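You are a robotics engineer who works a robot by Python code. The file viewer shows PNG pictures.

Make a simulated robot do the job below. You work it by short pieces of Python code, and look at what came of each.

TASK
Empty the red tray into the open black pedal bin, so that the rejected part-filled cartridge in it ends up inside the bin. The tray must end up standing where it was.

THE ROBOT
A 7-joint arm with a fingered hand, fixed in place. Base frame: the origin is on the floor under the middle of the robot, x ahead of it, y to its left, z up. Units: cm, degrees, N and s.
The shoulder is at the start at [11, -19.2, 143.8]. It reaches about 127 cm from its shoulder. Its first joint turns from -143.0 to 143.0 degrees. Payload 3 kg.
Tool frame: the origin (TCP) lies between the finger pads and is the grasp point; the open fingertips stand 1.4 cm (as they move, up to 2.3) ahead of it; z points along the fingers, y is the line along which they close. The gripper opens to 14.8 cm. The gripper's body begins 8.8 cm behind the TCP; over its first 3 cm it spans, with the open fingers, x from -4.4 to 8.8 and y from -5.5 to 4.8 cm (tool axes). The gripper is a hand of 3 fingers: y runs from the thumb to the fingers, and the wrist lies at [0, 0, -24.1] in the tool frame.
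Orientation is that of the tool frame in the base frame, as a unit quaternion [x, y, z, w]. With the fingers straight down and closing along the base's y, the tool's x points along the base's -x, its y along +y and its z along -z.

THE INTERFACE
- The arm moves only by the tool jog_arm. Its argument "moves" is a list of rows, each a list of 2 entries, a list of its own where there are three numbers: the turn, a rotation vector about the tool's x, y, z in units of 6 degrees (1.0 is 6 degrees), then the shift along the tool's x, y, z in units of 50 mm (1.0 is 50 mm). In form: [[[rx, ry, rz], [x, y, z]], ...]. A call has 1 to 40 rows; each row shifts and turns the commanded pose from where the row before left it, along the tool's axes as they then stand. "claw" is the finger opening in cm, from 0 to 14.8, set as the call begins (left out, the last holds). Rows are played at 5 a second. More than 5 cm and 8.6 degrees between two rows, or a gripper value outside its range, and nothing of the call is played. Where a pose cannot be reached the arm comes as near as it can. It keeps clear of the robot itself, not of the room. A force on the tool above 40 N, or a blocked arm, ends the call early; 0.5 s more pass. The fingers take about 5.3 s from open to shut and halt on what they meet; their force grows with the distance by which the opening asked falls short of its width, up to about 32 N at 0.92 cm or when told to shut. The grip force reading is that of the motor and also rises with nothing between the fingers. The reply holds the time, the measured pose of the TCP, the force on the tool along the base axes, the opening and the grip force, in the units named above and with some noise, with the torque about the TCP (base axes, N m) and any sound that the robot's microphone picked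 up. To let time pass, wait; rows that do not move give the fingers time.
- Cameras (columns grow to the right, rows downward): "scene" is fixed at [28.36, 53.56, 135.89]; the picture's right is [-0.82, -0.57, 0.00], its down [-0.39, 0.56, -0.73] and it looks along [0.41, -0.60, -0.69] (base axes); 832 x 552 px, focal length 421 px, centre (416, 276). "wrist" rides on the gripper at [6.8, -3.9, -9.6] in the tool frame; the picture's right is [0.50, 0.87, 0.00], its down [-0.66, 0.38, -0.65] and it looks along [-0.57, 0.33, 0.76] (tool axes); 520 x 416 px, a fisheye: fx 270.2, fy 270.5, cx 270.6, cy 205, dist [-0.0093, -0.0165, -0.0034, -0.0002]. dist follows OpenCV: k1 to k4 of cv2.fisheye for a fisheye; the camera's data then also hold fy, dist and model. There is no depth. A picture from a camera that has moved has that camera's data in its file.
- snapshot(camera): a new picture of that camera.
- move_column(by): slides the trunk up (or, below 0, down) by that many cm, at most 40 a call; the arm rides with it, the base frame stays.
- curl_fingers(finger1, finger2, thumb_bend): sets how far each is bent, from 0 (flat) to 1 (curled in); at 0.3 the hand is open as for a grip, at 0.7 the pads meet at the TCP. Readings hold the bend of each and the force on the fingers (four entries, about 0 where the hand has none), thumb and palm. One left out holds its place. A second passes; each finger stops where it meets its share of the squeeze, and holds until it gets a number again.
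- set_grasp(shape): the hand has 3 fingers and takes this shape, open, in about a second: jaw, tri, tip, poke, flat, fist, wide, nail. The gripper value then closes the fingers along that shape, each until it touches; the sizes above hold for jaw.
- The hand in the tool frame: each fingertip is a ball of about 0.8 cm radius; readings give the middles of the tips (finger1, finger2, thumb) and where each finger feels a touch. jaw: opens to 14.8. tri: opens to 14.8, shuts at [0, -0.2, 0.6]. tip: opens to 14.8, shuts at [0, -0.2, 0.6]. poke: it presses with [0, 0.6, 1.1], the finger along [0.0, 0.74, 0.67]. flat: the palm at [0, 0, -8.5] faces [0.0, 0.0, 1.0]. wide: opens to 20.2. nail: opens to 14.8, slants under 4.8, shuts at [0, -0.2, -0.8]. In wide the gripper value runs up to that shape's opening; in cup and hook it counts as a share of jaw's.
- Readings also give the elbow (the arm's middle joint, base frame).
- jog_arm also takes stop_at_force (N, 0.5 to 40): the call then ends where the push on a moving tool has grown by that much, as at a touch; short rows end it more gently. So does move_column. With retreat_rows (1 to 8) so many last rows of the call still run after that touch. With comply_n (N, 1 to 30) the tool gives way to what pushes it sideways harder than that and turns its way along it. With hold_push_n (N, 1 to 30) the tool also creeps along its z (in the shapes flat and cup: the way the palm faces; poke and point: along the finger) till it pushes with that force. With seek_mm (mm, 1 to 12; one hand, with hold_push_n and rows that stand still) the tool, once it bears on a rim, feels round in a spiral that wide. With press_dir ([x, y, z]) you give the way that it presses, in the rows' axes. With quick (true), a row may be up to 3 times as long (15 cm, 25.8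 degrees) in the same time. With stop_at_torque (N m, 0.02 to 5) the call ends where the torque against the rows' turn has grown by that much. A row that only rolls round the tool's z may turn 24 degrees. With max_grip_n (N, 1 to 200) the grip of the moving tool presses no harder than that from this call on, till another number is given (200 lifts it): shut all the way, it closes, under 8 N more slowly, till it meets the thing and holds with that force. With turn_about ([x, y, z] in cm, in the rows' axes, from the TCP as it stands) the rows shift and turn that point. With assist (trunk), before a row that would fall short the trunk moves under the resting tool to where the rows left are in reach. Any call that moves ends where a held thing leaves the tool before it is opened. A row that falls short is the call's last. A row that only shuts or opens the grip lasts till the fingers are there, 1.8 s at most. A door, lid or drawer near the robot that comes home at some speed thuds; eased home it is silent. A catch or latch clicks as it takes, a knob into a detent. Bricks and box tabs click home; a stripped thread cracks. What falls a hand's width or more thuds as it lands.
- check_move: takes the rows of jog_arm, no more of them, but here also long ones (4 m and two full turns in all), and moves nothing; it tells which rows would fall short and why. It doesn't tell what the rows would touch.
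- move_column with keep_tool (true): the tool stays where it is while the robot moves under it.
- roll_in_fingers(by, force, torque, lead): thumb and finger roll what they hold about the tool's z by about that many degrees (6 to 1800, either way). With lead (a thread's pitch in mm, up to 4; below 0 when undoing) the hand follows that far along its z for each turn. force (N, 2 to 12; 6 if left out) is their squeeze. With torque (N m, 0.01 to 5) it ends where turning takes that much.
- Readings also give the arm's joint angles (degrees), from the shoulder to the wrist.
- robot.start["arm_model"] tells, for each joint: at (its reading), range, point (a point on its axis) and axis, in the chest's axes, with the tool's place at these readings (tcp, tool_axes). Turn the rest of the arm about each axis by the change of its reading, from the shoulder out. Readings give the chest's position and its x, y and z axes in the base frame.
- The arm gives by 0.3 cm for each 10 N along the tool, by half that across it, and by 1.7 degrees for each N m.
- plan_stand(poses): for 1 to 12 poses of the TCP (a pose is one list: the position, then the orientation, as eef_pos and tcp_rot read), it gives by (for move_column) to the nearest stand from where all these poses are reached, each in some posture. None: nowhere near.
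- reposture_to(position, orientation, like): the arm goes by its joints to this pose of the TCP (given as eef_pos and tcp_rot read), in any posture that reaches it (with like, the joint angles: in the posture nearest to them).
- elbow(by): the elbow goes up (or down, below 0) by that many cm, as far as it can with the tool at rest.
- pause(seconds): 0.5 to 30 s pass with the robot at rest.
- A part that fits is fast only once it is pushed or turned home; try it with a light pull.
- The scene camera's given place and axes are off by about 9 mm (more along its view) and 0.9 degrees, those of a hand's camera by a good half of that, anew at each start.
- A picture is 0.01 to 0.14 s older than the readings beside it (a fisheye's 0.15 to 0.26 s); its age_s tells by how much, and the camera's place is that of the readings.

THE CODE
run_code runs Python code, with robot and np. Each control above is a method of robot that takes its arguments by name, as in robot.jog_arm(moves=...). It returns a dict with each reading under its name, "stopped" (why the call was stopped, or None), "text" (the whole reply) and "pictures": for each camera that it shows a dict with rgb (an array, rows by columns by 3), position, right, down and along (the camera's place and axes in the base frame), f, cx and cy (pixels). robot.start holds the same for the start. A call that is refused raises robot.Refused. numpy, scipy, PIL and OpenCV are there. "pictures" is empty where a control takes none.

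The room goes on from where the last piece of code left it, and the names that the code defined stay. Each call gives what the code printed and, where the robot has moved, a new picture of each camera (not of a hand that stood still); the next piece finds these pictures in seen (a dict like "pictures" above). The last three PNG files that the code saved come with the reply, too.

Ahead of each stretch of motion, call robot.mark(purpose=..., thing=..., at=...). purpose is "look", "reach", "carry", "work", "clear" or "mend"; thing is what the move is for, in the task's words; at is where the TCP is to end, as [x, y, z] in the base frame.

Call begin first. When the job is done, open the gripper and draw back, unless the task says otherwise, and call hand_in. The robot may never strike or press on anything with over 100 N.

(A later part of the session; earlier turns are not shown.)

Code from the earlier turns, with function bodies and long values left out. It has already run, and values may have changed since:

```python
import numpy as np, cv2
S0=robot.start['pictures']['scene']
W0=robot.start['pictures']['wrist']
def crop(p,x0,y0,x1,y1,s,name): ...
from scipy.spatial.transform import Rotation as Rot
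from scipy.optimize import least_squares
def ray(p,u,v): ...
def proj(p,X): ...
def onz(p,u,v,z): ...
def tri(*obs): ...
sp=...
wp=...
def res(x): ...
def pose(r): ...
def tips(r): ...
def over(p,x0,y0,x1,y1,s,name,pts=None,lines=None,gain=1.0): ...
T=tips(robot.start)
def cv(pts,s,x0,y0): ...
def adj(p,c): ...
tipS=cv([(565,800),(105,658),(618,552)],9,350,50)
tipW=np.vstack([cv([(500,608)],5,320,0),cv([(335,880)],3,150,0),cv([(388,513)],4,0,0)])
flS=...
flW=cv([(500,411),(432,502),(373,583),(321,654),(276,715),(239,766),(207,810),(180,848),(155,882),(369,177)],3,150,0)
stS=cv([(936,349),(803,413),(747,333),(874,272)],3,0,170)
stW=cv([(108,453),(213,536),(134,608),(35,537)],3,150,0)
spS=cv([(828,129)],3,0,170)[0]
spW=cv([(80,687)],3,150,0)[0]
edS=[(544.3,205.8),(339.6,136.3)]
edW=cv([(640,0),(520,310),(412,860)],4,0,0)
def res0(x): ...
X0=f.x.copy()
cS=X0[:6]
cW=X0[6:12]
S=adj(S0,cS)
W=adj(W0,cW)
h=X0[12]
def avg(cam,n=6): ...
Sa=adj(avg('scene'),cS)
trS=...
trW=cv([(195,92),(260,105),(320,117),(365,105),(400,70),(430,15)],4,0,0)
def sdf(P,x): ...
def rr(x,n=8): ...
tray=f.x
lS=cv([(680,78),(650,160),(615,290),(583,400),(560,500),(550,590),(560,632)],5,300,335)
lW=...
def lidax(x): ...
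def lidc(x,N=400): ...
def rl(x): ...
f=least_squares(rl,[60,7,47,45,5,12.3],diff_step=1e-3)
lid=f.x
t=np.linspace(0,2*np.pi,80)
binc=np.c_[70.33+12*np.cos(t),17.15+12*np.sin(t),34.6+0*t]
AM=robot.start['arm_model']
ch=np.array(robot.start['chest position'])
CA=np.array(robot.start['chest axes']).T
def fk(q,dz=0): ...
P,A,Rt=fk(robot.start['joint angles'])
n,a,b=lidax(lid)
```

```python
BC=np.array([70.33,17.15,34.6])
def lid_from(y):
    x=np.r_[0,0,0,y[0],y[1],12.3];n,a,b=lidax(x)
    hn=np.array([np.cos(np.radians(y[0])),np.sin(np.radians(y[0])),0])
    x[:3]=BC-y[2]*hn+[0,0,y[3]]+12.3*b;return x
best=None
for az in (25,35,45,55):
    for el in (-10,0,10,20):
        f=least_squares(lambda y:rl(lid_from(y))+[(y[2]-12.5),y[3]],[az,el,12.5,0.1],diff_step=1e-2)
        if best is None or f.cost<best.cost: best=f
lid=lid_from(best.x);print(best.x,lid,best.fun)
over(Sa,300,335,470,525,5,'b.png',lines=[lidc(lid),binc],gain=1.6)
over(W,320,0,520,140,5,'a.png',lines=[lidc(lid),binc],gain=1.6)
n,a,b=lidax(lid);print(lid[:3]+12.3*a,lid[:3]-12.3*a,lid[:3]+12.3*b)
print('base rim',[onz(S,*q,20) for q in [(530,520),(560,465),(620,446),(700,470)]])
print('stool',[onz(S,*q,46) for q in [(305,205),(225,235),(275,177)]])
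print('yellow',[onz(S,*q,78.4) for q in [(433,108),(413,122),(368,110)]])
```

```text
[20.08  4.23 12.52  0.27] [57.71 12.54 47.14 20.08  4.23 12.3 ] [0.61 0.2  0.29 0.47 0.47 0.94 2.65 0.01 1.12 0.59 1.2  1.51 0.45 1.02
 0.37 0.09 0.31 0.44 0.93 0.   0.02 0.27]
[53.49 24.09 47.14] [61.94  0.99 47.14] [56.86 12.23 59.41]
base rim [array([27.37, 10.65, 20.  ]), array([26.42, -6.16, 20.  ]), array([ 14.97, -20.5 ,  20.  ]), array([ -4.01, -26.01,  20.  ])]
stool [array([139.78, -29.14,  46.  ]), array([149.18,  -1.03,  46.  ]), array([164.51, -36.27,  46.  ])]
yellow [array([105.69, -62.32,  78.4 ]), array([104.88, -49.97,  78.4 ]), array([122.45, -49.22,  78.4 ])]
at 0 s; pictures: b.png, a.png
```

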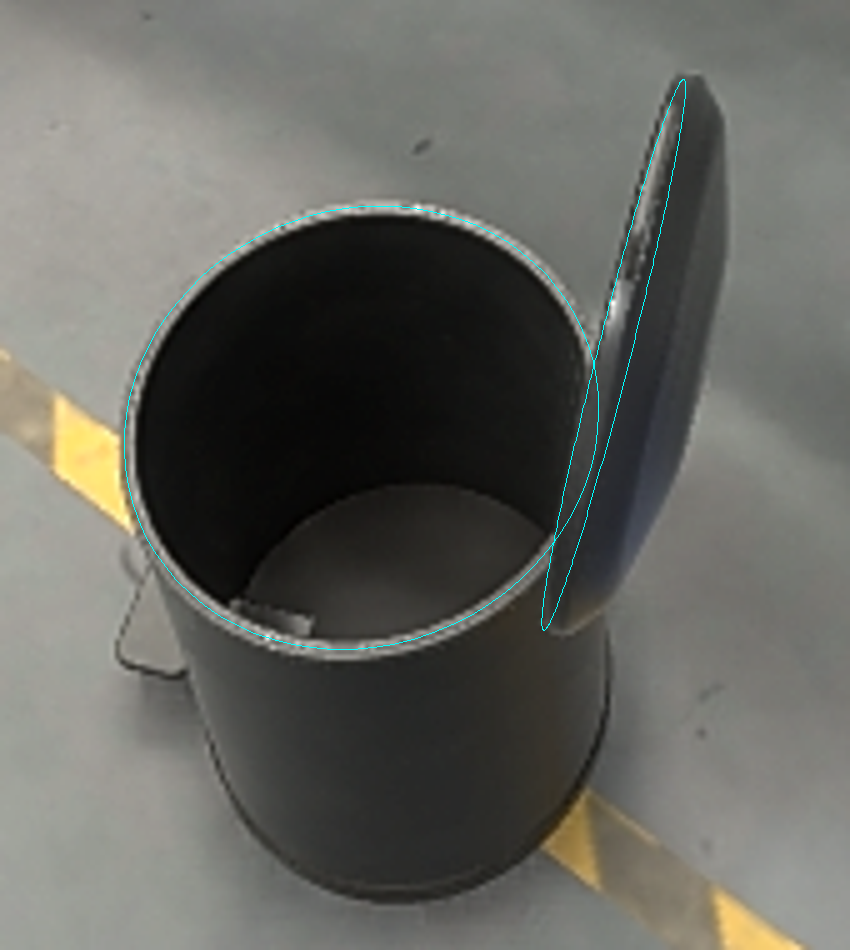

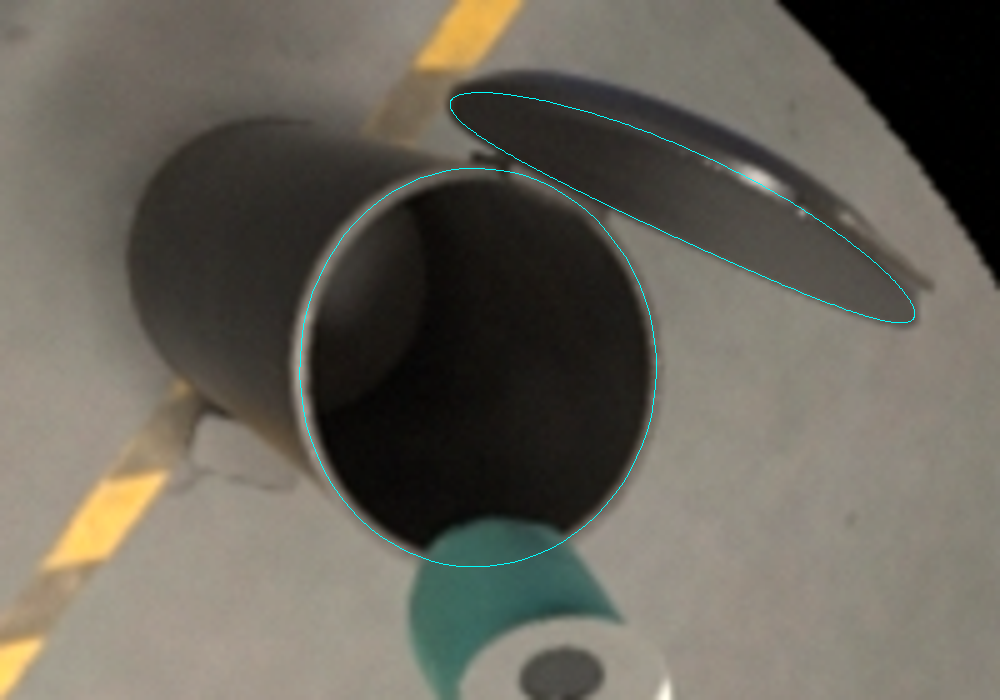

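```python
RG=np.array(AM['range'])
R0=Rot.from_quat([0,1,0,0])
def ik(p,R,dz,q0,w=0.02,fix=None):
    def r(q):
        P,A,Rt=fk(q,dz)
        e=np.r_[P[-1]-p,30*cv2.Rodrigues(Rt@R.as_matrix().T)[0].ravel(),w*(q-q0)*np.array([1,3,2,4,1,3,1])/10]
        if fix is not None: e=np.r_[e,(q[2]-fix)]
        return e
    f=least_squares(r,np.clip(q0,RG[:,0]+.01,RG[:,1]-.01),bounds=RG.T,max_nfev=60)
    return f.x,np.linalg.norm(f.fun[:6])
def armpts(q,dz):
    P,A,Rt=fk(q,dz);Q=np.c_[P[[0,1,2,3,5]],[8,8,7.5,6.5,5]]
    Q=np.vstack([Q,np.r_[P[7]-Rt[:,2]*17,4.3]])
    L=np.vstack([np.linspace(Q[i],Q[i+1],10) for i in range(len(Q)-1)])
    for k in range(2):
        Q=np.vstack([Q[:1]]+[[.75*Q[i]+.25*Q[i+1],.25*Q[i]+.75*Q[i+1]] for i in range(len(Q)-1)]+[Q[-1:]])
    H=np.array([[0,0,-14,4.3],[0,0,-10.5,4.8],[7.5,-4.3,-10.5,2.5]]);H[:,:3]=H[:,:3]@Rt.T+P[7]
    return np.vstack([L,Q,H])
def dlid(X):
    n,a,b=lidax(lid);d=X[:,:3]-lid[:3]+0.8*n;h_=d@n;r=np.hypot(d@a,d@b)
    return np.hypot(h_,np.maximum(r-11.5,0))-1.3-X[:,3]
def dbin(X):
    d=X[:,:3]-BC;return np.hypot(np.hypot(d[:,0],d[:,1])-12,np.maximum(d[:,2],0))-0.3-X[:,3]
def dtab(X):
    d=np.c_[54.7-X[:,0],X[:,1]+34.8,X[:,2]-75.2];return np.linalg.norm(np.maximum(d,0),axis=1)+np.minimum(d.max(1),0)-X[:,3]
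def clear(q,dz):
    X=armpts(q,dz);return np.array([dlid(X).min(),dbin(X).min(),dtab(X).min()])
def pourpose(Rg,az0,lip_t,az,tilt,lipz,off=2):
    u=np.array([np.cos(np.radians(az)),np.sin(np.radians(az)),0]);ax=np.cross(u,[0,0,1])
    R=Rot.from_rotvec(ax*np.radians(tilt))*Rot.from_euler('z',az-az0,degrees=True)*Rg
    lip=np.r_[BC[:2],lipz]+off*u
    return lip-R.apply(lip_t),R
q0=np.array(robot.start['joint angles'])
import time;t0=time.time()
opts={'B short,-x':(R0,180,[-8.5,-1.8,-1.0]),'B fingers side':(Rot.from_euler('z',180,degrees=True)*R0,90,[0,4.2,-1]),
 'A near':(Rot.from_euler('x',-18,degrees=True)*R0,90,Rot.from_euler('x',-18,degrees=True).apply([0,-11.2,-1.2]))}
for k,(Rg,az0,lt) in opts.items():
  for dz in (-25,-50):
    print(k,dz,lt);q=np.array([0,15,-15,5,0,-20,-60.])
    for tilt in (0,30,60,90,105,120):
        p,R=pourpose(Rg,az0,lt,105,tilt,42)
        q,e=ik(p,R,dz,q);print('  ',tilt,p,q,round(e,2),clear(q,dz))
print(time.time()-t0)
```

```text
B short,-x -25 [-8.5, -1.8, -1.0]
   0 [69.35 27.76 41.  ] [-30.95  17.49  -4.11  10.12  -4.94 -30.57  22.17] 1.35 [ 7.55 12.4  34.18]
   30 [69.52 27.14 45.38] [  3.11  16.02 -18.67   8.51   5.6  -27.61   9.79] 0.0 [ 8.5  15.99 22.13]
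   60 [70.23 24.49 48.86] [  1.28  14.67  -6.61   8.41  49.97 -29.55 -12.42] 0.01 [ 7.81 16.53 16.7 ]
   90 [71.29 20.51 50.5 ] [ -4.14  13.53   2.8    3.46  84.6  -32.93 -36.66] 4.58 [ 5.31 14.15 12.65]
   105 [71.87 18.36 50.47] [ -3.64  12.32   3.71   2.13  94.72 -35.52 -41.86] 7.77 [ 3.59 13.21 11.23]
   120 [72.43 16.28 49.86] [ -4.35  11.05   4.4    0.92 104.91 -38.34 -44.12] 11.28 [ 1.16 11.91 11.14]
B short,-x -50 [-8.5, -1.8, -1.0]
   0 [69.35 27.76 41.  ] [-20.84  29.47 -11.47  -1.    -0.62 -28.19  28.8 ] 0.0 [ 9.77 11.85 27.72]
   30 [69.52 27.14 45.38] [  4.72  30.15 -19.59  -2.87  30.26 -23.58  11.34] 0.0 [10.21 15.99 17.64]
   60 [70.23 24.49 48.86] [ 24.32  25.56 -23.97  -1.92  52.7  -24.26  -9.37] 0.0 [ 9.12 16.53  8.95]
   90 [71.29 20.51 50.5 ] [ 29.83  18.79 -21.18   0.31  66.93 -29.33 -23.04] 0.0 [ 8.09 11.32  5.29]
   105 [71.87 18.36 50.47] [ 25.37  16.23 -16.4    1.55  78.15 -33.13 -26.71] 0.0 [7.61 7.46 6.38]
   120 [72.43 16.28 49.86] [ 11.69  15.11  -7.22   1.55  97.93 -37.95 -30.15] 0.0 [7.31 3.35 9.71]
B fingers side -25 [0, 4.2, -1]
   0 [68.73 23.14 41.  ] [-31.7   19.9   -1.46   4.59  -1.5  -26.03 109.49] 0.0 [ 8.97 12.77 34.58]
   30 [68.74 23.08 43.23] [ -3.39  19.68 -10.68   1.39  21.15 -21.45  87.66] 0.0 [ 8.56 15.82 22.73]
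   60 [69.04 21.95 45.14] [ -4.8   14.49  -0.83   6.87  57.68 -29.23  69.27] 0.04 [ 6.4  12.56 16.49]
   90 [69.55 20.05 46.2 ] [ -3.68  12.41   2.77   3.57  83.77 -32.49  50.28] 5.65 [ 3.15 10.66 12.24]
   105 [69.84 18.96 46.32] [ -4.25  11.3    3.79   2.19  94.27 -35.    45.08] 8.95 [ 0.77 10.25 11.66]
   120 [70.13 17.89 46.14] [ -6.03  10.17   4.54   0.91 104.88 -37.84  42.76] 12.39 [-1.59  9.55 12.34]
B fingers side -50 [0, 4.2, -1]
   0 [68.73 23.14 41.  ] [-38.77  30.85   3.79  -4.28  -0.35 -25.14 106.24] 0.0 [ 8.97 12.77 34.  ]
   30 [68.74 23.08 43.23] [-32.25  31.21  10.66  -7.54  30.91 -22.9   73.09] 0.0 [ 8.56 15.82 28.58]
   60 [69.04 21.95 45.14] [-25.91  28.36  14.76  -9.29  57.75 -28.07  44.87] 0.0 [ 7.81 12.54 20.98]
   90 [69.55 20.05 46.2 ] [-15.83  23.79  10.81  -8.8   77.83 -35.69  34.42] 0.0 [ 7.23  7.04 15.9 ]
   105 [69.84 18.96 46.32] [ -2.19  20.84   1.65  -7.08  86.42 -37.48  35.4 ] 0.0 [ 7.1   3.14 12.54]
   120 [70.13 17.89 46.14] [  5.57  15.35  -3.99  -0.62  98.34 -39.    50.53] 0.0 [ 6.16 -0.99 11.49]
A near -25 [  0.   -11.02   2.32]
   0 [66.91 29.9  40.8 ] [-39.6   17.53  -4.89   9.67 -20.56 -32.11 -59.41] 4.21 [ 1.14 12.94 37.66]
   30 [67.15 29.03 46.56] [ -5.53  18.72 -20.34   6.1  -10.53 -27.43 -64.02] 0.0 [ 4.12 17.21 26.2 ]
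   60 [68.09 25.49 51.1 ] [ 20.18  15.37 -26.22   5.96   8.53 -26.08 -85.06] 0.0 [ 3.46 19.06 17.08]
   90 [69.5  20.24 53.2 ] [  17.91   13.01  -13.62    7.97   48.63  -31.33 -106.87] 0.0 [ 2.61 14.98 11.38]
   105 [70.26 17.4  53.13] [  -1.43   14.07    2.46    3.9    81.12  -34.17 -124.21] 1.66 [ 0.96 13.05 10.93]
   120 [70.99 14.68 52.3 ] [  -0.     12.65    3.38    2.66   90.57  -36.49 -129.9 ] 5.3 [-1.85 12.59  8.84]
A near -50 [  0.   -11.02   2.32]
   0 [66.91 29.9  40.8 ] [-26.53  26.44 -14.64   4.04 -19.71 -36.   -53.41] 0.0 [ 4.7  11.69 30.15]
   30 [67.15 29.03 46.56] [  6.91  28.77 -28.86   2.71   6.62 -30.62 -53.84] 0.0 [ 4.12 17.21 17.63]
   60 [68.09 25.49 51.1 ] [ 30.97  25.42 -35.     3.79  25.77 -27.95 -67.46] 0.0 [ 3.46 19.06 10.72]
   90 [69.5  20.24 53.2 ] [ 42.87  18.26 -33.68   4.11  39.71 -28.72 -87.63] 0.0 [ 2.61 14.98  5.27]
   105 [70.26 17.4  53.13] [ 43.65  15.13 -30.12   4.5   48.89 -30.72 -96.53] 0.0 [ 2.19 12.01  4.  ]
   120 [70.99 14.68 52.3 ] [  39.47   12.92  -24.33    5.42   62.56  -33.66 -102.47] 0.0 [1.8  8.7  4.53]
1.058518886566162
at 0 s; pictures: none, as the robot has not moved
```

```python
p0=np.array(robot.start['eef_pos'])
def onplane(P,uv,o,n):
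    c,d=ray(P,*uv);return c+d*((o-c)@n)/(d@n)
e=np.array([.866,.5,0]);nn=np.array([-.5,.866,0])
for q in cv([(245,295),(147,462),(113,588),(105,658)],9,350,50):
    X=onplane(S,q,p0+0.6*nn,nn)-p0;X2=onplane(S,q,p0,nn)-p0;print(round(X@e,2),round(-X[2],2),'|',round(X2@e,2),round(-X2[2],2))
for q in cv([(245,835),(322,567),(388,513)],4,0,0):
    X=onplane(W,q,p0+[-0.95,0,0],np.array([1,0,0]))-p0;X2=onplane(W,q,p0,np.array([1,0,0]))-p0;print(-X[1:],-X2[1:])
Wa=adj(avg('wrist'),cW)
over(Wa,0,0,520,416,2,'a.png',gain=1.4)
over(Sa,350,60,440,150,11,'b.png',gain=1.2)
```

```text
3.9 -8.63 | 4.01 -8.42
6.64 -4.64 | 6.77 -4.4
7.81 -1.48 | 7.95 -1.22
8.21 0.34 | 8.35 0.61
[ 6.5  -4.88] [ 6.97 -4.2 ]
[ 7.63 -1.89] [ 8.28 -0.75]
[ 7.55 -0.74] [8.19 0.57]
at 0 s; pictures: a.png, b.png
```

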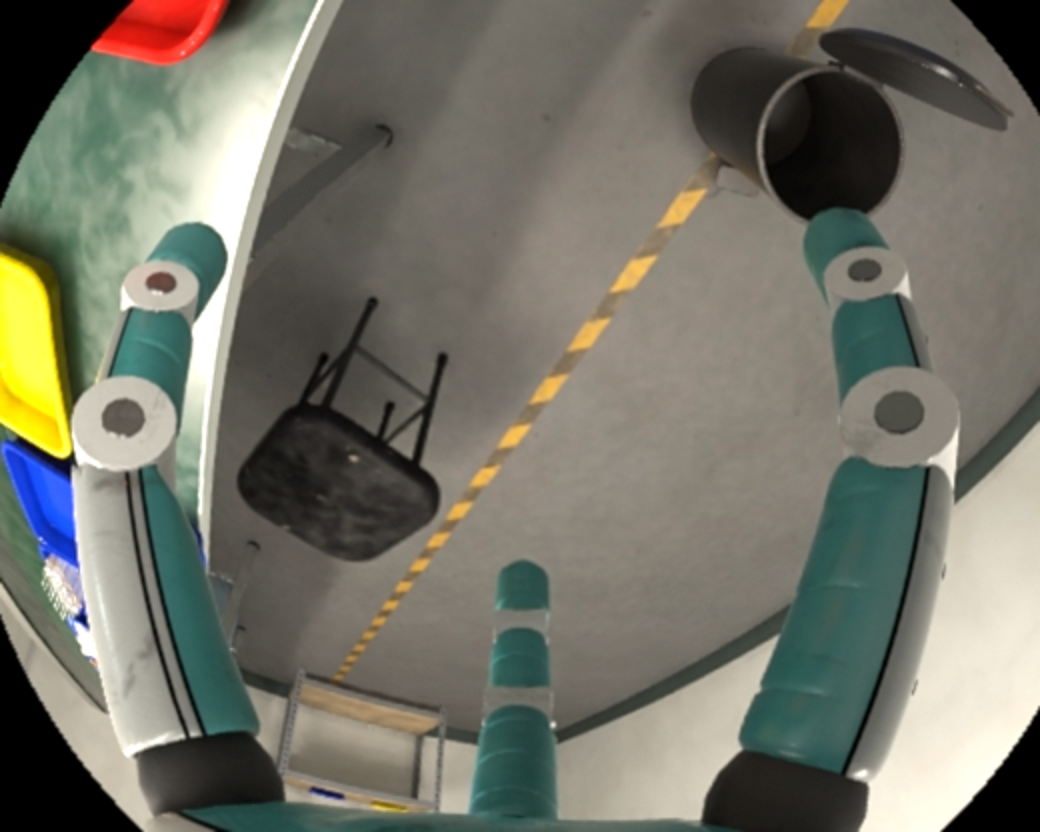

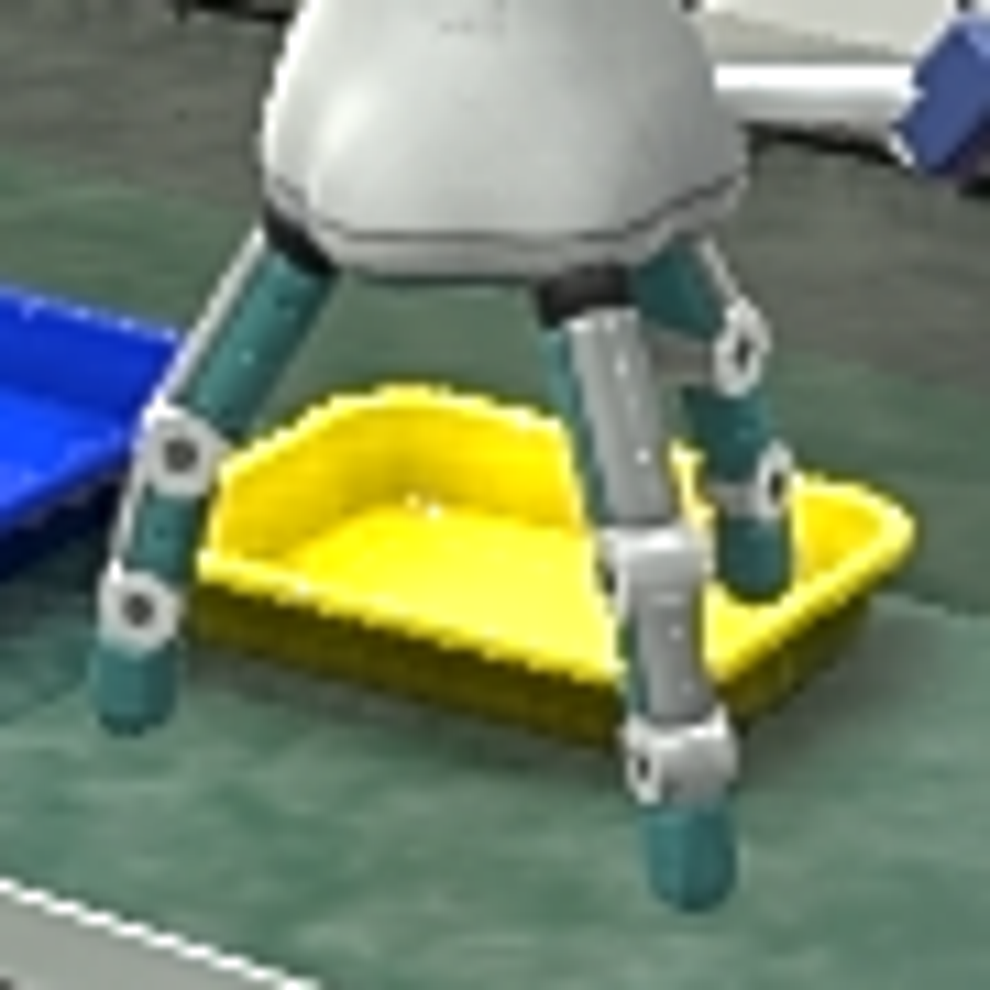

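```python
def rows_of(poses,start):
    p,R=start;rows=[]
    for p2,R2 in poses:
        rows.append([list(map(float,np.degrees((R.inv()*R2).as_rotvec())/6)),list(map(float,R.inv().apply(p2-p)/5))]);p,R=p2,R2
    return rows
def ease(n,a=0.25):
    t=(np.arange(n)+.5)/n;v=np.minimum(1,np.minimum(t,1-t)/a);return np.cumsum(v)/v.sum()
def lim(rows): a=np.array(rows);return np.linalg.norm(a[:,0],axis=1).max()*6,np.linalg.norm(a[:,1],axis=1).max()*5
def Rz(a): return Rot.from_euler('z',a,degrees=True)
def Rx(a): return Rot.from_euler('x',a,degrees=True)
def show(r):
    print(r['text'])
lean=18;Rg=Rz(-1)*Rx(-lean)*Rz(-180)*R0
pg=np.array([80.1,-39.5,77.5]);ph=pg-8*Rg.apply([0,0,1])
st=pose(robot.start)
poses=[(np.r_[st[0][:2]+(ph-st[0])[:2]*s,st[0][2]+(ph[2]-st[0][2])*s*s],Rz(-s)*Rx(-lean*s)*Rz(-180*s)*R0) for s in ease(27,0.18)]
rows=rows_of(poses,st);print(ph,lim(rows))
r=robot.check_move(moves=rows);print(r)
q=q0.copy()
for p,R in poses[2::4]:
    q,e=ik(p,R,0,q);print(q,round(e,2))
lt=Rg.inv().apply([-.2,-11.2,1.0])
for az in (100,110):
  PP=[]
  for dz in (-40,):
    q=np.array([0,22,-20,5,0,-30,110.])
    for tilt,lz in ((0,46),(30,42),(60,40),(90,40),(105,40),(125,40)):
        p,R=pourpose(Rg,89,lt,az,tilt,lz);PP.append(list(map(float,np.r_[p,R.as_quat()])))
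        q,e=ik(p,R,dz,q);print('  ',tilt,p,q,round(e,2),clear(q,dz))
  print(robot.plan_stand(poses=PP))
```

```text
[ 80.14 -37.03  85.11] (np.float64(8.213968990451033), np.float64(1.036601054330141))
{'stopped': None, 'text': 'every row is in reach\nfingertips at the last pose, as now bent (base frame): [[87.0, -41.2, 85.9], [72.8, -40.9, 85.9], [80.1, -29.3, 82.1]]', 'every row is in reach': '', 'fingertips at the last pose, as now bent (base frame)': [[87.0, -41.2, 85.9], [72.8, -40.9, 85.9], [80.1, -29.3, 82.1]], 'pictures': {}}
[ 35.95  23.14 -25.61  10.32 -18.74 -38.99 -77.74] 0.0
[ 40.68  22.32 -29.1   10.27 -26.02 -39.   -49.41] 0.0
[ 44.68  20.85 -32.31  10.54 -35.6  -39.   -19.62] 0.0
[ 46.68  18.65 -34.64  11.52 -47.62 -39.     7.7 ] 0.0
[ 44.49  16.22 -34.62  13.93 -60.11 -38.95  30.92] 0.0
[ 42.02  14.71 -33.21  15.69 -66.83 -38.14  56.05] 0.0
[ 40.75  14.21 -32.19  16.41 -68.36 -37.73  66.96] 0.0
   0 [68.04 30.15 45.  ] [-38.51  22.54  -5.63   9.56 -20.24 -38.71 121.85] 0.34 [ 9.62 15.79 34.34]
   30 [68.22 29.17 46.73] [  7.81  21.56 -31.     6.47 -13.09 -31.69 128.03] 0.0 [ 9.47 17.39 18.64]
   60 [68.86 25.49 49.2 ] [ 31.45  17.71 -36.     5.     3.96 -26.54 110.76] 0.0 [ 8.7  19.67 12.75]
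   90 [69.81 20.11 51.2 ] [ 43.95  11.34 -32.71   6.01  23.07 -28.7   86.02] 0.0 [ 7.42 15.37  8.12]
   105 [70.32 17.22 51.08] [ 41.78   9.66 -26.72   7.59  39.79 -31.99  77.8 ] 0.0 [ 6.61 12.    7.59]
   125 [70.96 13.6  49.75] [ 19.43  12.26  -8.66   4.78  83.35 -35.76  61.22] 0.0 [5.85 7.09 6.6 ]
{'stopped': None, 'text': 'by: -50.0', 'by': -50.0, 'pictures': {}}
   0 [65.82 29.56 45.  ] [-22.31  24.21 -18.44   4.29 -25.   -34.58 125.15] 0.0 [ 9.99 15.77 28.65]
   30 [66.16 28.62 46.73] [  7.44  23.8  -30.06   3.54  -5.75 -29.48 120.27] 0.0 [ 8.96 17.39 18.26]
   60 [67.44 25.11 49.2 ] [ 27.6   19.49 -32.63   4.57  12.67 -28.16 101.33] 0.0 [ 8.83 19.67 12.43]
   90 [69.31 19.97 51.2 ] [ 33.34  14.75 -26.06   6.67  36.7  -32.16  83.03] 0.0 [ 8.63 15.37  8.34]
   105 [70.31 17.21 51.08] [ 24.84  14.32 -16.19   7.01  59.6  -34.9   75.71] 0.0 [ 8.41 12.    7.69]
   125 [71.57 13.76 49.75] [  4.72  14.91  -0.07   2.66  90.85 -39.    59.37] 1.94 [6.74 8.08 8.57]
{'stopped': None, 'text': 'by: None', 'by': None, 'pictures': {}}
at 0 s; pictures: scene, wrist
```

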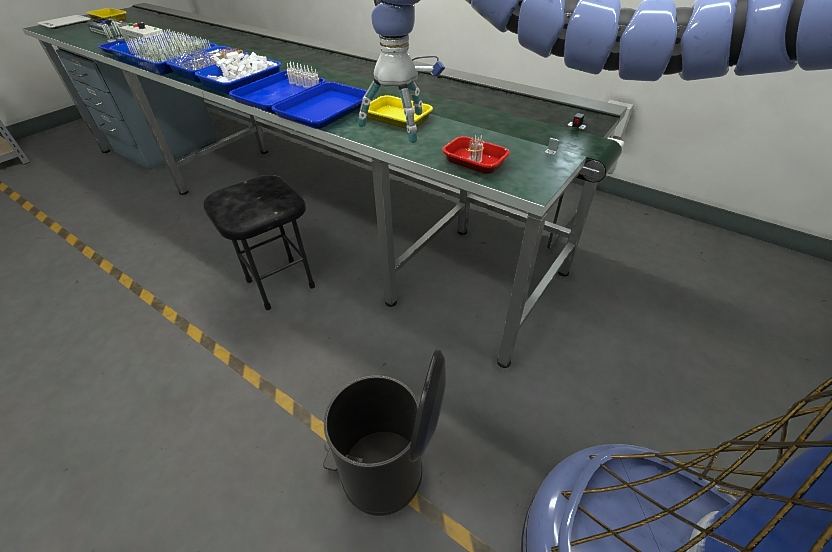

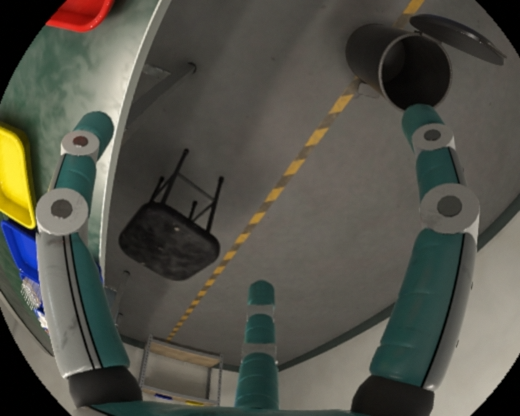

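```python
robot.mark(purpose='reach',thing='red tray',at=[float(v) for v in pg])
r=robot.jog_arm(moves=rows,claw=3.2);show(r);r1=r
cmd=poses[-1];print(cmd[0],cmd[1].as_quat())
```

```text
time: 7.3
eef_pos: [80.0, -36.92, 85.2]
tcp_rot: [0.988, -0.006, -0.001, 0.154]
contact_force: [-0.2, 0.1, 0.2]
ft_torque: [-0.01, -0.01, 0.02]
width: 3.17
finger_force: 0.2
shape: jaw
bend: [0.62, 0.62, 0.62]
finger forces: [0.0, 0.0, 0.1, 0.0, 0.1, 0.1]
fingertips: [[2.06, 1.12, 0.62], [-1.98, 1.19, 0.57], [-0.05, -2.41, 0.61]]
joint angles: [36.9, 14.7, -28.4, 16.4, -61.8, -37.6, 68.6]
elbow: [55.54, -19.14, 107.9]
joints allow a turn about the tool's z of: [100.0, -240.0]
trunk travel left (down, up): [-55.6, 33.4]
chest position: [0.35, -0.3, 135.34]
chest axes: [[1.0, 0.0, -0.0019], [0.0, 1.0, 0.0015], [0.0019, -0.0015, 1.0]]
[ 80.14 -37.03  85.11] [ 0.99 -0.01 -0.    0.16]
at 7 s; pictures: scene, wrist
```

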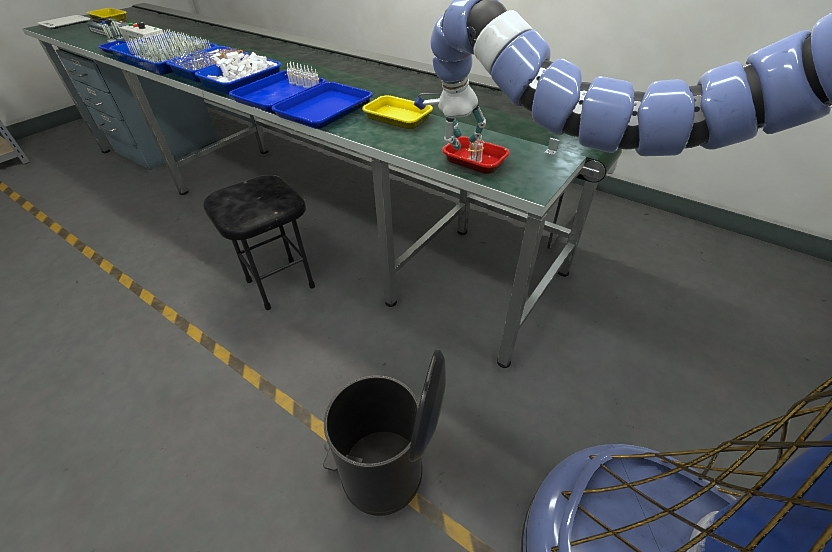

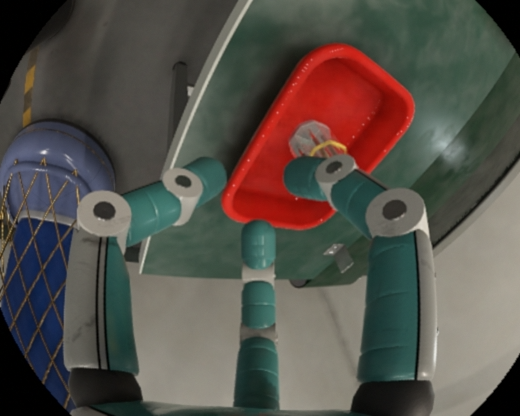

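```python
W1r=avg('wrist');S1r=avg('scene');W1=adj(W1r,cW);S1=adj(S1r,cS)
over(W1,180,25,440,275,4,'a.png',gain=1.0)
over(W1,180,25,440,275,4,'b.png',pts=tips(r1),lines=[rr(tray),np.linspace([54.7,-34.94,75.22],[100,-34.75,75.22],30)])
over(S1,425,95,525,185,10,'c.png',pts=tips(r1))
```

```text
at 7 s; pictures: a.png, b.png, c.png
```

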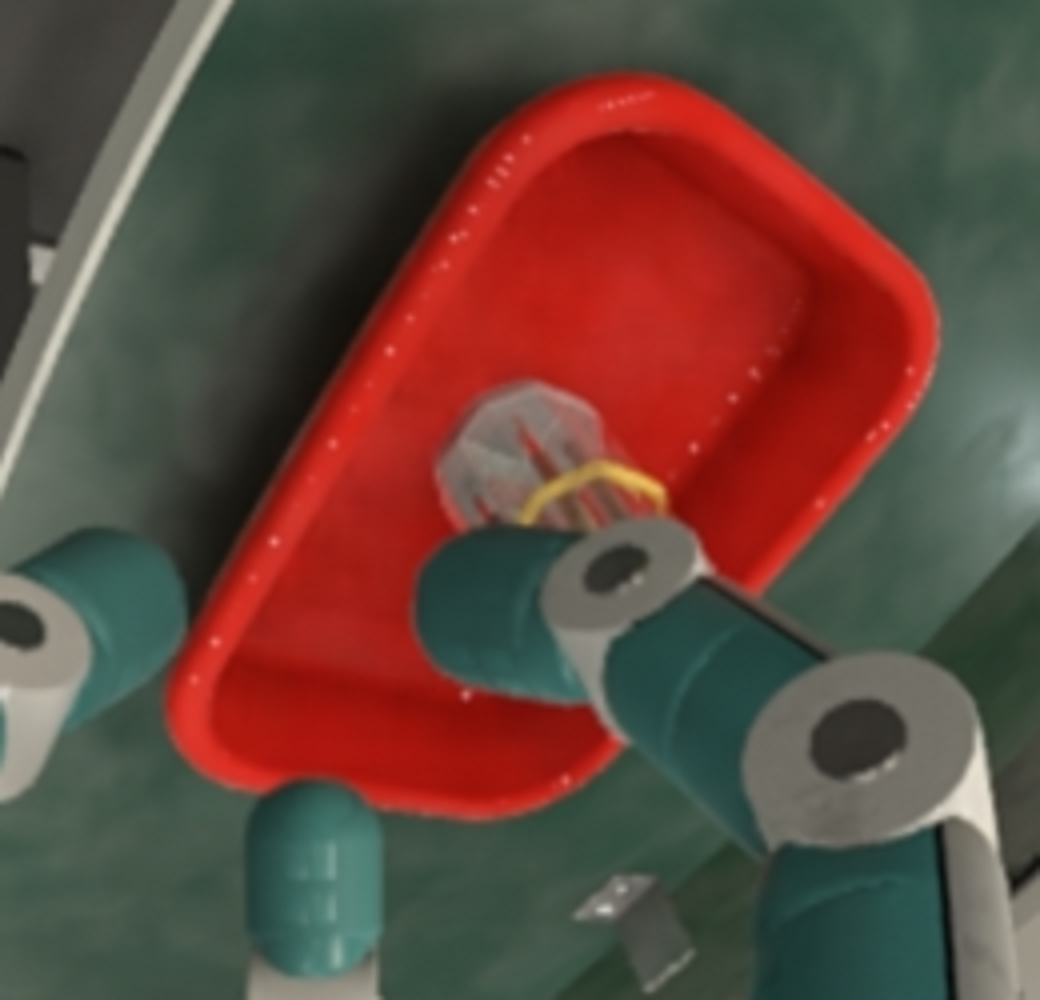

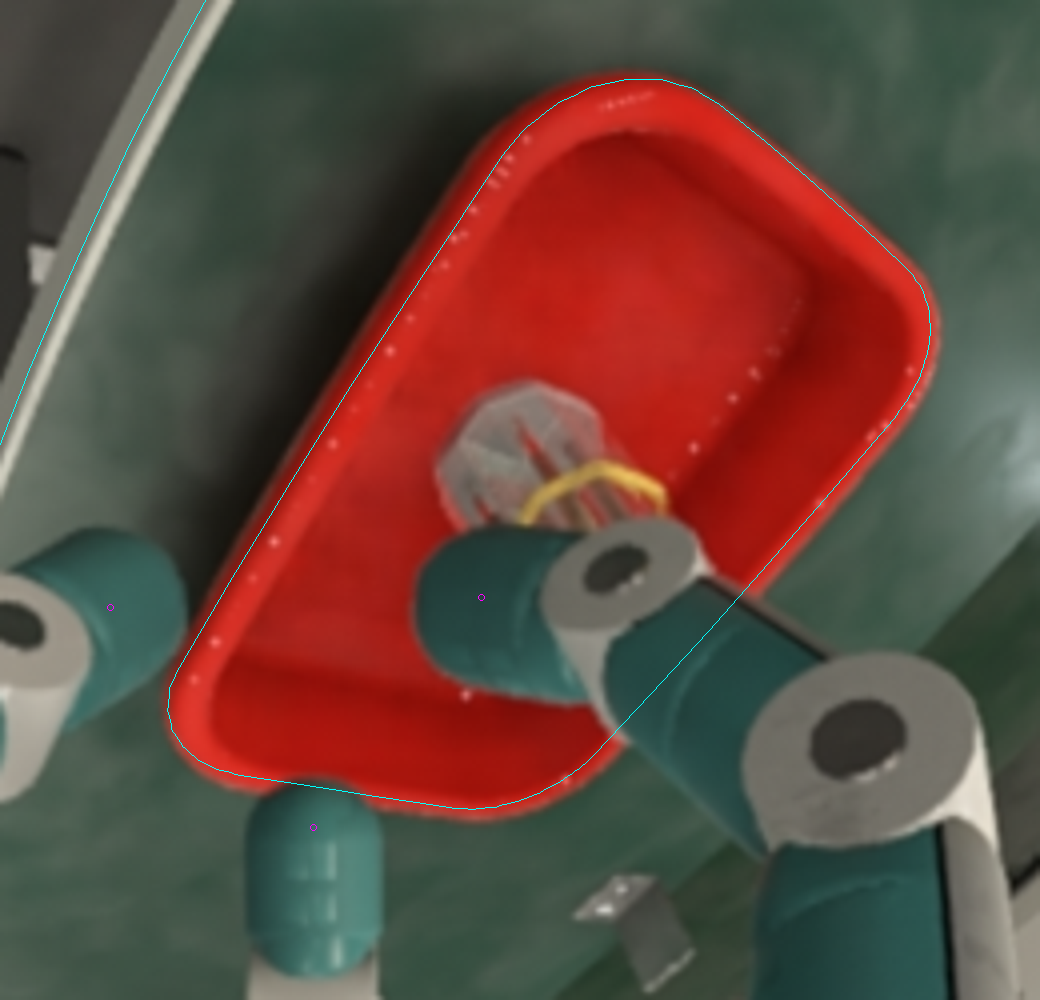

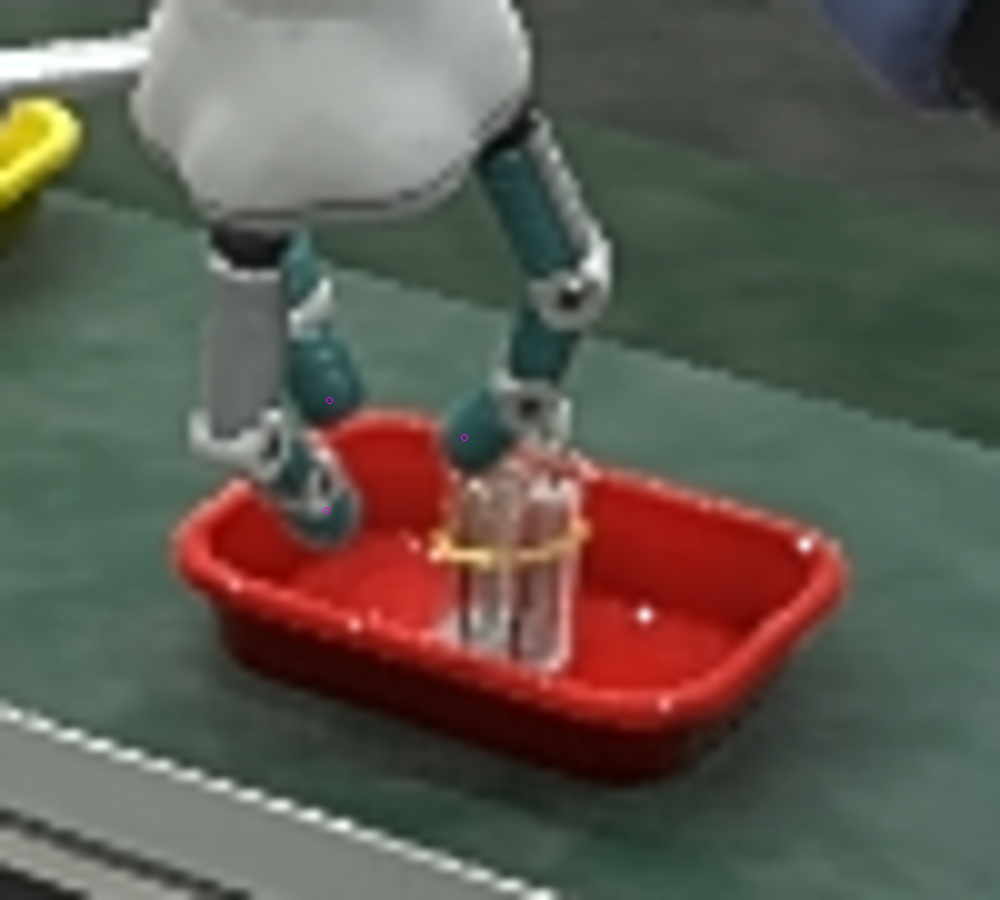

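```python
c1=lambda p:cv(p,4,180,25)
o1=c1([(300,428),(400,272),(480,145),(550,92),(630,71),(700,90),(800,165),(900,250),(940,325),(925,400),(860,483),(770,588),(610,760),(550,803),(480,820),(400,812),(240,790),(185,762),(165,710),(180,650),(230,555)])
i1=c1([(260,610),(330,487),(420,345),(500,212),(560,155),(630,132),(700,148),(790,212),(870,272)])
fl1=c1([(240,655),(400,688),(690,485),(790,350),(660,155),(760,230)])
e1=c1([(222,0),(110,225),(0,485)])
tW1=c1([(488,603),(314,845),(110,603)]);tS1=cv([(328,392),(472,440),(322,515)],10,425,95);T1=tips(r1)
oS=cv([(122,350),(180,285),(260,228),(330,208),(400,218),(650,293),(760,332),(798,372),(160,392),(300,442),(480,503),(580,526)],10,430,115)
o0=cv([(190,106),(260,120),(335,129),(390,103),(430,58),(455,5)],4,0,0)
def dray(P,uv,C):
    o,d=ray(P,*uv);V=C-o;V=V-np.outer(V@d,d);a=V[:-1];b=V[1:]-a
    t=np.clip(-(a*b).sum(1)/np.maximum((b*b).sum(1),1e-12),0,1);return np.linalg.norm(a+b*t[:,None],axis=1).min()
def res1(x):
    r=list(res0(x[:17]));S=adj(S0,x[:6]);W=adj(W0,x[6:12]);W1=adj(W1r,x[6:12]);tr=x[17:24];rad=x[24];C=rr(tr)
    r+=list((proj(S,T1)-tS1).ravel()/0.7)+list((proj(W1,T1)-tW1).ravel()/2)
    h=x[12];A=onz(S,*edS[0],h);B=onz(S,*edS[1],h);n=np.cross((B-A)/np.linalg.norm(B-A),[0,0,1])
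    for b in e1:r.append((onz(W1,*b,h)-A)@n/0.15)
    for P,pts,sg,sd in((W1,o1,1,.08),(W1,i1,-1,.1),(S,oS,1,.12),(W,o0,1,.12)):
        for q in pts:r.append((np.sign(sdf(onz(P,*q,tr[2]),tr))*dray(P,q,C)-sg*rad)/sd)
    return np.array(r)
f=least_squares(res1,np.r_[X0,80,-44.9,78.2,-1,8.1,5.7,2.5,.35]);X1=f.x;print(X1);print(np.round(f.fun,1))
print(np.sqrt(np.diag(np.linalg.inv(f.jac.T@f.jac))))
cS=X1[:6];cW=X1[6:12];S=adj(S0,cS);W1=adj(W1r,cW);tray=X1[17:24];h=X1[12]
print('floor edge',[onz(W1,*q,h+0.25)-tray[:3] for q in fl1])
print('outer bottom',[onz(S,*q,h+0.1)-tray[:3] for q in cv([(200,470),(350,520),(500,568)],10,430,115)])
print('cart base',[onz(W1,*q,h+0.4) for q in c1([(437,465),(470,410),(530,382),(595,410),(460,525)])])
print('band',tri((W1,*c1([(600,467)])[0]),(S,*cv([(385,340)],10,430,115)[0])))
```

```text
[ -0.84   0.13   2.37  -0.52  -0.93  -0.06   0.63  -0.3    0.12   0.41
   0.45   0.66  75.11  70.23  17.    34.77  11.97  79.96 -44.93  78.25
   0.11   8.09   5.66   2.77   0.45]
[-1.4  0.2  2.4 -0.7 -1.3 -0.1  1.6 -0.7  0.3  1.   1.1  1.7 -1.  -0.4
  0.9 -0.7 -0.4  0.7 -0.4  1.7  0.2 -1.1  0.7  0.6 -0.1 -0.5 -0.2 -0.2
 -0.1 -0.2 -0.3  0.1  0.3 -0.3  0.2  0.1  0.2 -0.1 -0.1 -0.   0.7 -0.8
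 -0.5  0.   0.6  0.4  0.6  0.5  0.9  0.5 -0.6  0.7  0.1  0.1 -0.1 -0.1
 -0.1  0.1  1.2  0.1  0.3 -0.6  0.1 -0.2  0.5  0.6  0.1 -0.2  0.4 -0.3
 -0.6  0.9 -0.2 -0.7 -0.3 -0.8 -0.4  0.2  1.2 -1.  -0.3  0.7 -0.6 -0.9
  0.1  0.1 -1.7  0.6  1.4 -0.1  0.1  0.   0.8 -0.4  0.1 -0.2  0.2 -0.6
 -0.8 -0.5  0.2  0.9  0.1  0.1 -1.1 -0.3 -0.2 -0.2 -0.1  0.4 -0.4 -0.3
  0.3 -0.6  0.1 -0.1  0.6 -0.4 -0.8 -0.2  0.2  1.   0.2 -0.2 -0.1  0.5
  0.1 -0.3 -0.8  0.7 -1.  -0.4  0.3  0.4  0.9  0.8  0.3  0.2  0.4  0.6]
[0.35 0.32 0.39 0.14 0.17 0.18 0.07 0.05 0.06 0.14 0.23 0.15 0.1  0.28
 0.22 0.22 0.07 0.06 0.11 0.1  0.42 0.07 0.06 0.12 0.02]
floor edge [array([-7.24,  3.12, -2.89]), array([-7.25, -1.49, -2.89]), array([ 0.9 , -5.14, -2.89]), array([ 5.1 , -4.98, -2.89]), array([ 7.08,  1.23, -2.89]), array([ 6.99, -2.  , -2.89])]
outer bottom [array([ 5.44,  4.44, -3.04]), array([ 0.52,  4.47, -3.04]), array([-4.16,  4.4 , -3.04])]
cart base [array([ 79.02, -43.4 ,  75.51]), array([ 80.47, -43.31,  75.51]), array([ 81.56, -44.17,  75.51]), array([ 81.6 , -46.05,  75.51]), array([ 77.81, -44.84,  75.51])]
band (array([ 81.72, -44.06,  78.76]), [np.float64(0.07520223755141937), np.float64(0.07520223755141807)])
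at 7 s; pictures: none, as the robot has not moved
```

```python
from scipy.spatial.transform import Slerp
def sl(Ra,Rb,s): return Ra*Rot.from_rotvec((Ra.inv()*Rb).as_rotvec()*s)
Rg=Rx(-15)*Rz(-180)*R0;pg=np.array([79.92,-39.98,77.62]);zg=Rg.apply([0,0,1])
st=pose(r1);d=st[0]-pg;da=(d@zg)*zg;dl=d-da
poses=[]
for s in ease(14,0.25):
    k=max(0,1-s/0.65)**2
    poses.append((pg+da*(1-s)+dl*k,sl(Rg,st[1],k)))
rows=rows_of(poses,st);print(lim(rows),robot.check_move(moves=rows)['text'])
r=robot.jog_arm(moves=rows,stop_at_force=4);show(r);r2=r
W2=adj(avg('wrist',3),cW);S2=adj(avg('scene',3),cS)
over(W2,100,0,520,416,2,'a.png',pts=tips(r),lines=[rr(tray)])
over(S2,425,105,525,185,10,'c.png',pts=tips(r),lines=[rr(tray)])
```

```text
(np.float64(0.6046390795396446), np.float64(0.7970024066240393)) every row is in reach
fingertips at the last pose, as now bent (base frame): [[81.9, -41.3, 77.4], [77.9, -41.4, 77.4], [79.9, -37.9, 76.5]]
time: 11.6
eef_pos: [79.84, -40.08, 77.76]
tcp_rot: [0.991, -0.003, 0.0, 0.133]
contact_force: [-1.1, 0.2, -0.3]
ft_torque: [-0.03, 0.01, -0.02]
width: 3.17
finger_force: 0.2
shape: jaw
bend: [0.62, 0.62, 0.62]
finger forces: [0.1, 0.1, 0.0, 0.0, 0.1, 0.1]
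fingertips: [[2.06, 1.12, 0.62], [-1.98, 1.19, 0.57], [-0.05, -2.41, 0.61]]
joint angles: [40.3, 14.0, -25.4, 14.9, -52.9, -35.0, 70.0]
elbow: [54.95, -23.56, 103.99]
joints allow a turn about the tool's z of: [100.0, -250.0]
trunk travel left (down, up): [-55.6, 33.4]
chest position: [0.34, -0.32, 135.35]
chest axes: [[1.0, 0.0, -0.0019], [0.0, 1.0, 0.0016], [0.0019, -0.0016, 1.0]]
at 12 s; pictures: scene, wrist, a.png, c.png
```

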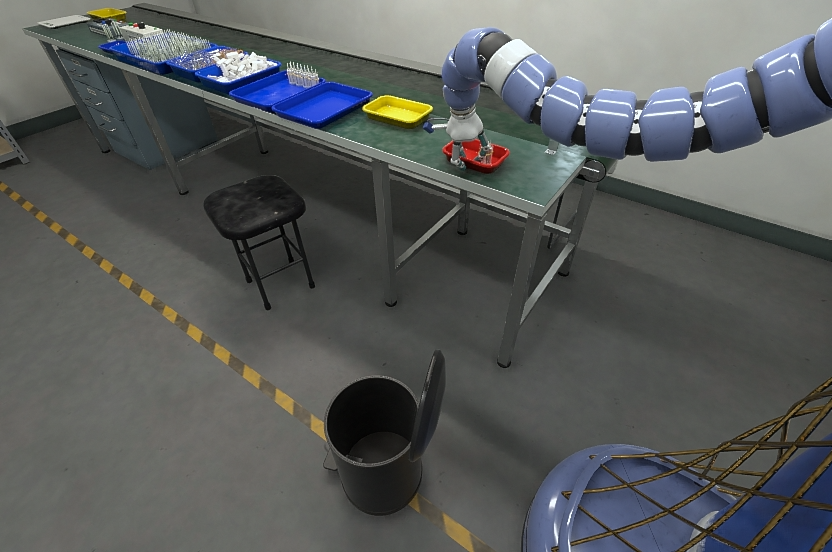

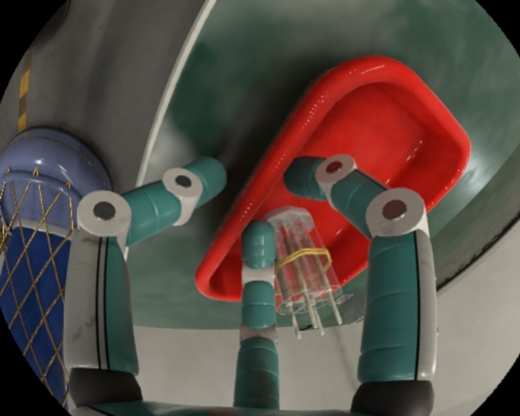

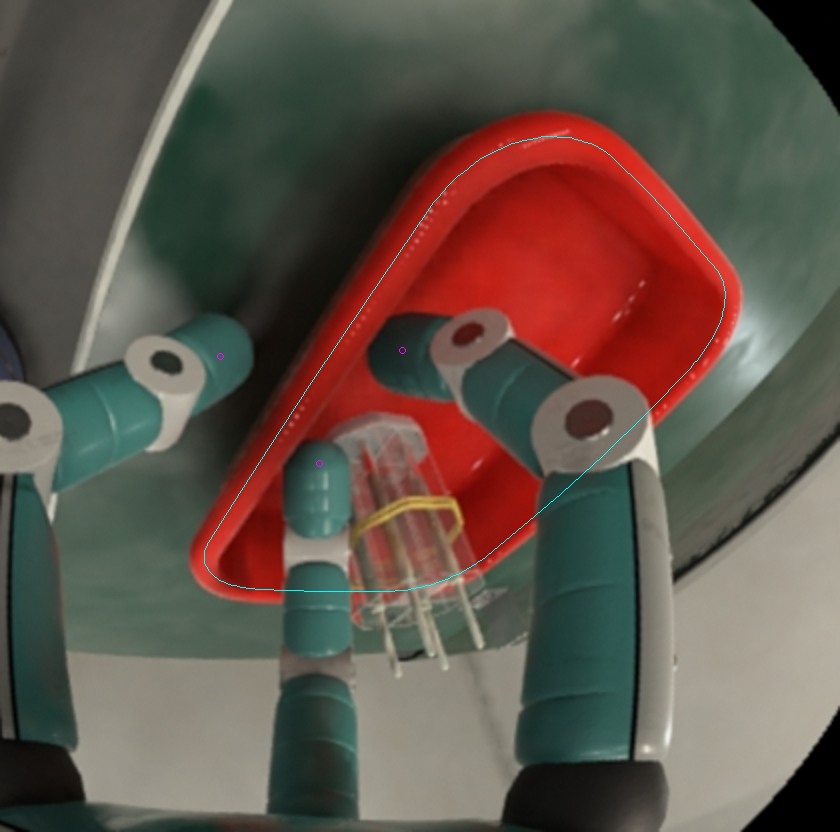

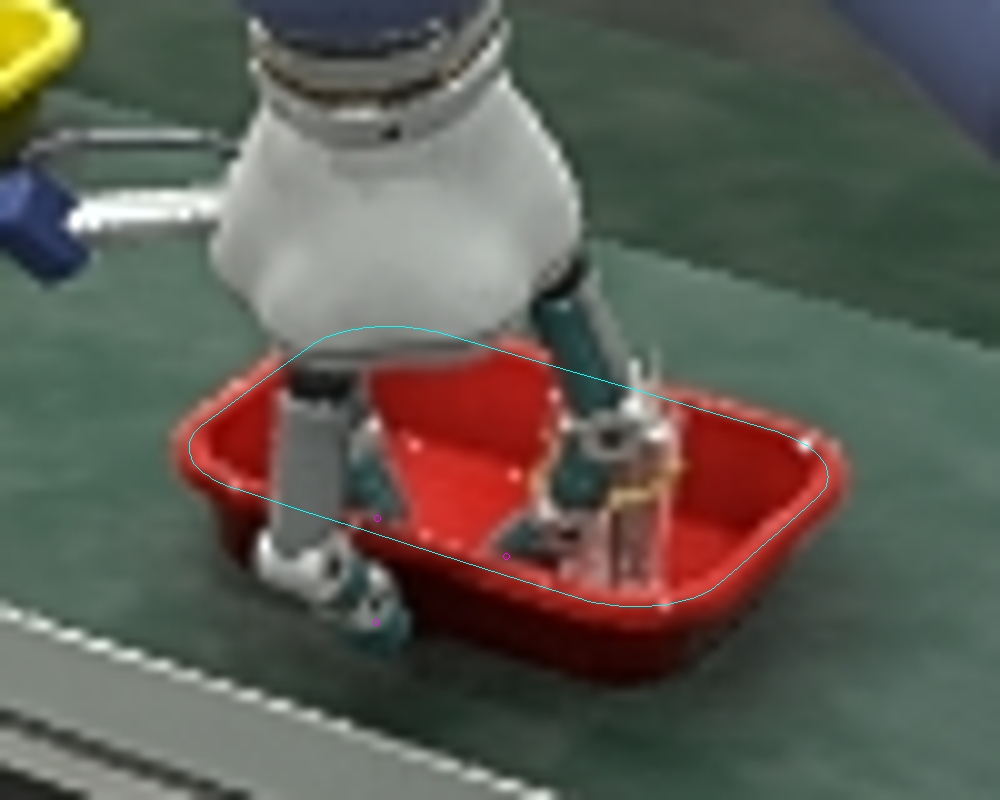

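```python
c2=lambda p:cv(p,2,100,0)
print('cart base',[onz(W2,*q,h+0.4) for q in c2([(335,440),(350,420),(380,412),(415,420),(427,445)])])
print('band',[onz(W2,*q,78.76) for q in c2([(352,535),(405,502),(452,503),(461,520)])])
print('band S',[onz(S2,*q,78.76) for q in cv([(535,480),(685,465),(620,500)],10,425,105)],'before',[onz(S2,*q,78.76) for q in cv([(435,545),(588,530),(520,558)],10,425,95)])
W2b=adj(avg('wrist',3),cW);S2b=adj(avg('scene',3),cS)
over(W2b,200,130,400,360,4,'a.png',gain=1.3)
over(S2b,425,105,525,185,10,'c.png')
```

```text
cart base [array([ 76.86, -42.98,  75.51]), array([ 77.81, -42.97,  75.51]), array([ 78.38, -43.73,  75.51]), array([ 78.39, -45.14,  75.51]), array([ 77.42, -46.41,  75.51])]
band [array([ 76.45, -42.88,  78.76]), array([ 78.21, -43.54,  78.76]), array([ 78.39, -45.18,  78.76]), array([ 77.62, -46.24,  78.76])]
band S [array([ 78.28, -43.46,  78.76]), array([ 75.31, -46.52,  78.76]), array([ 75.83, -43.77,  78.76])] before [array([ 81.55, -43.67,  78.76]), array([ 78.49, -46.81,  78.76]), array([ 79.24, -44.33,  78.76])]
at 12 s; pictures: a.png, c.png
```

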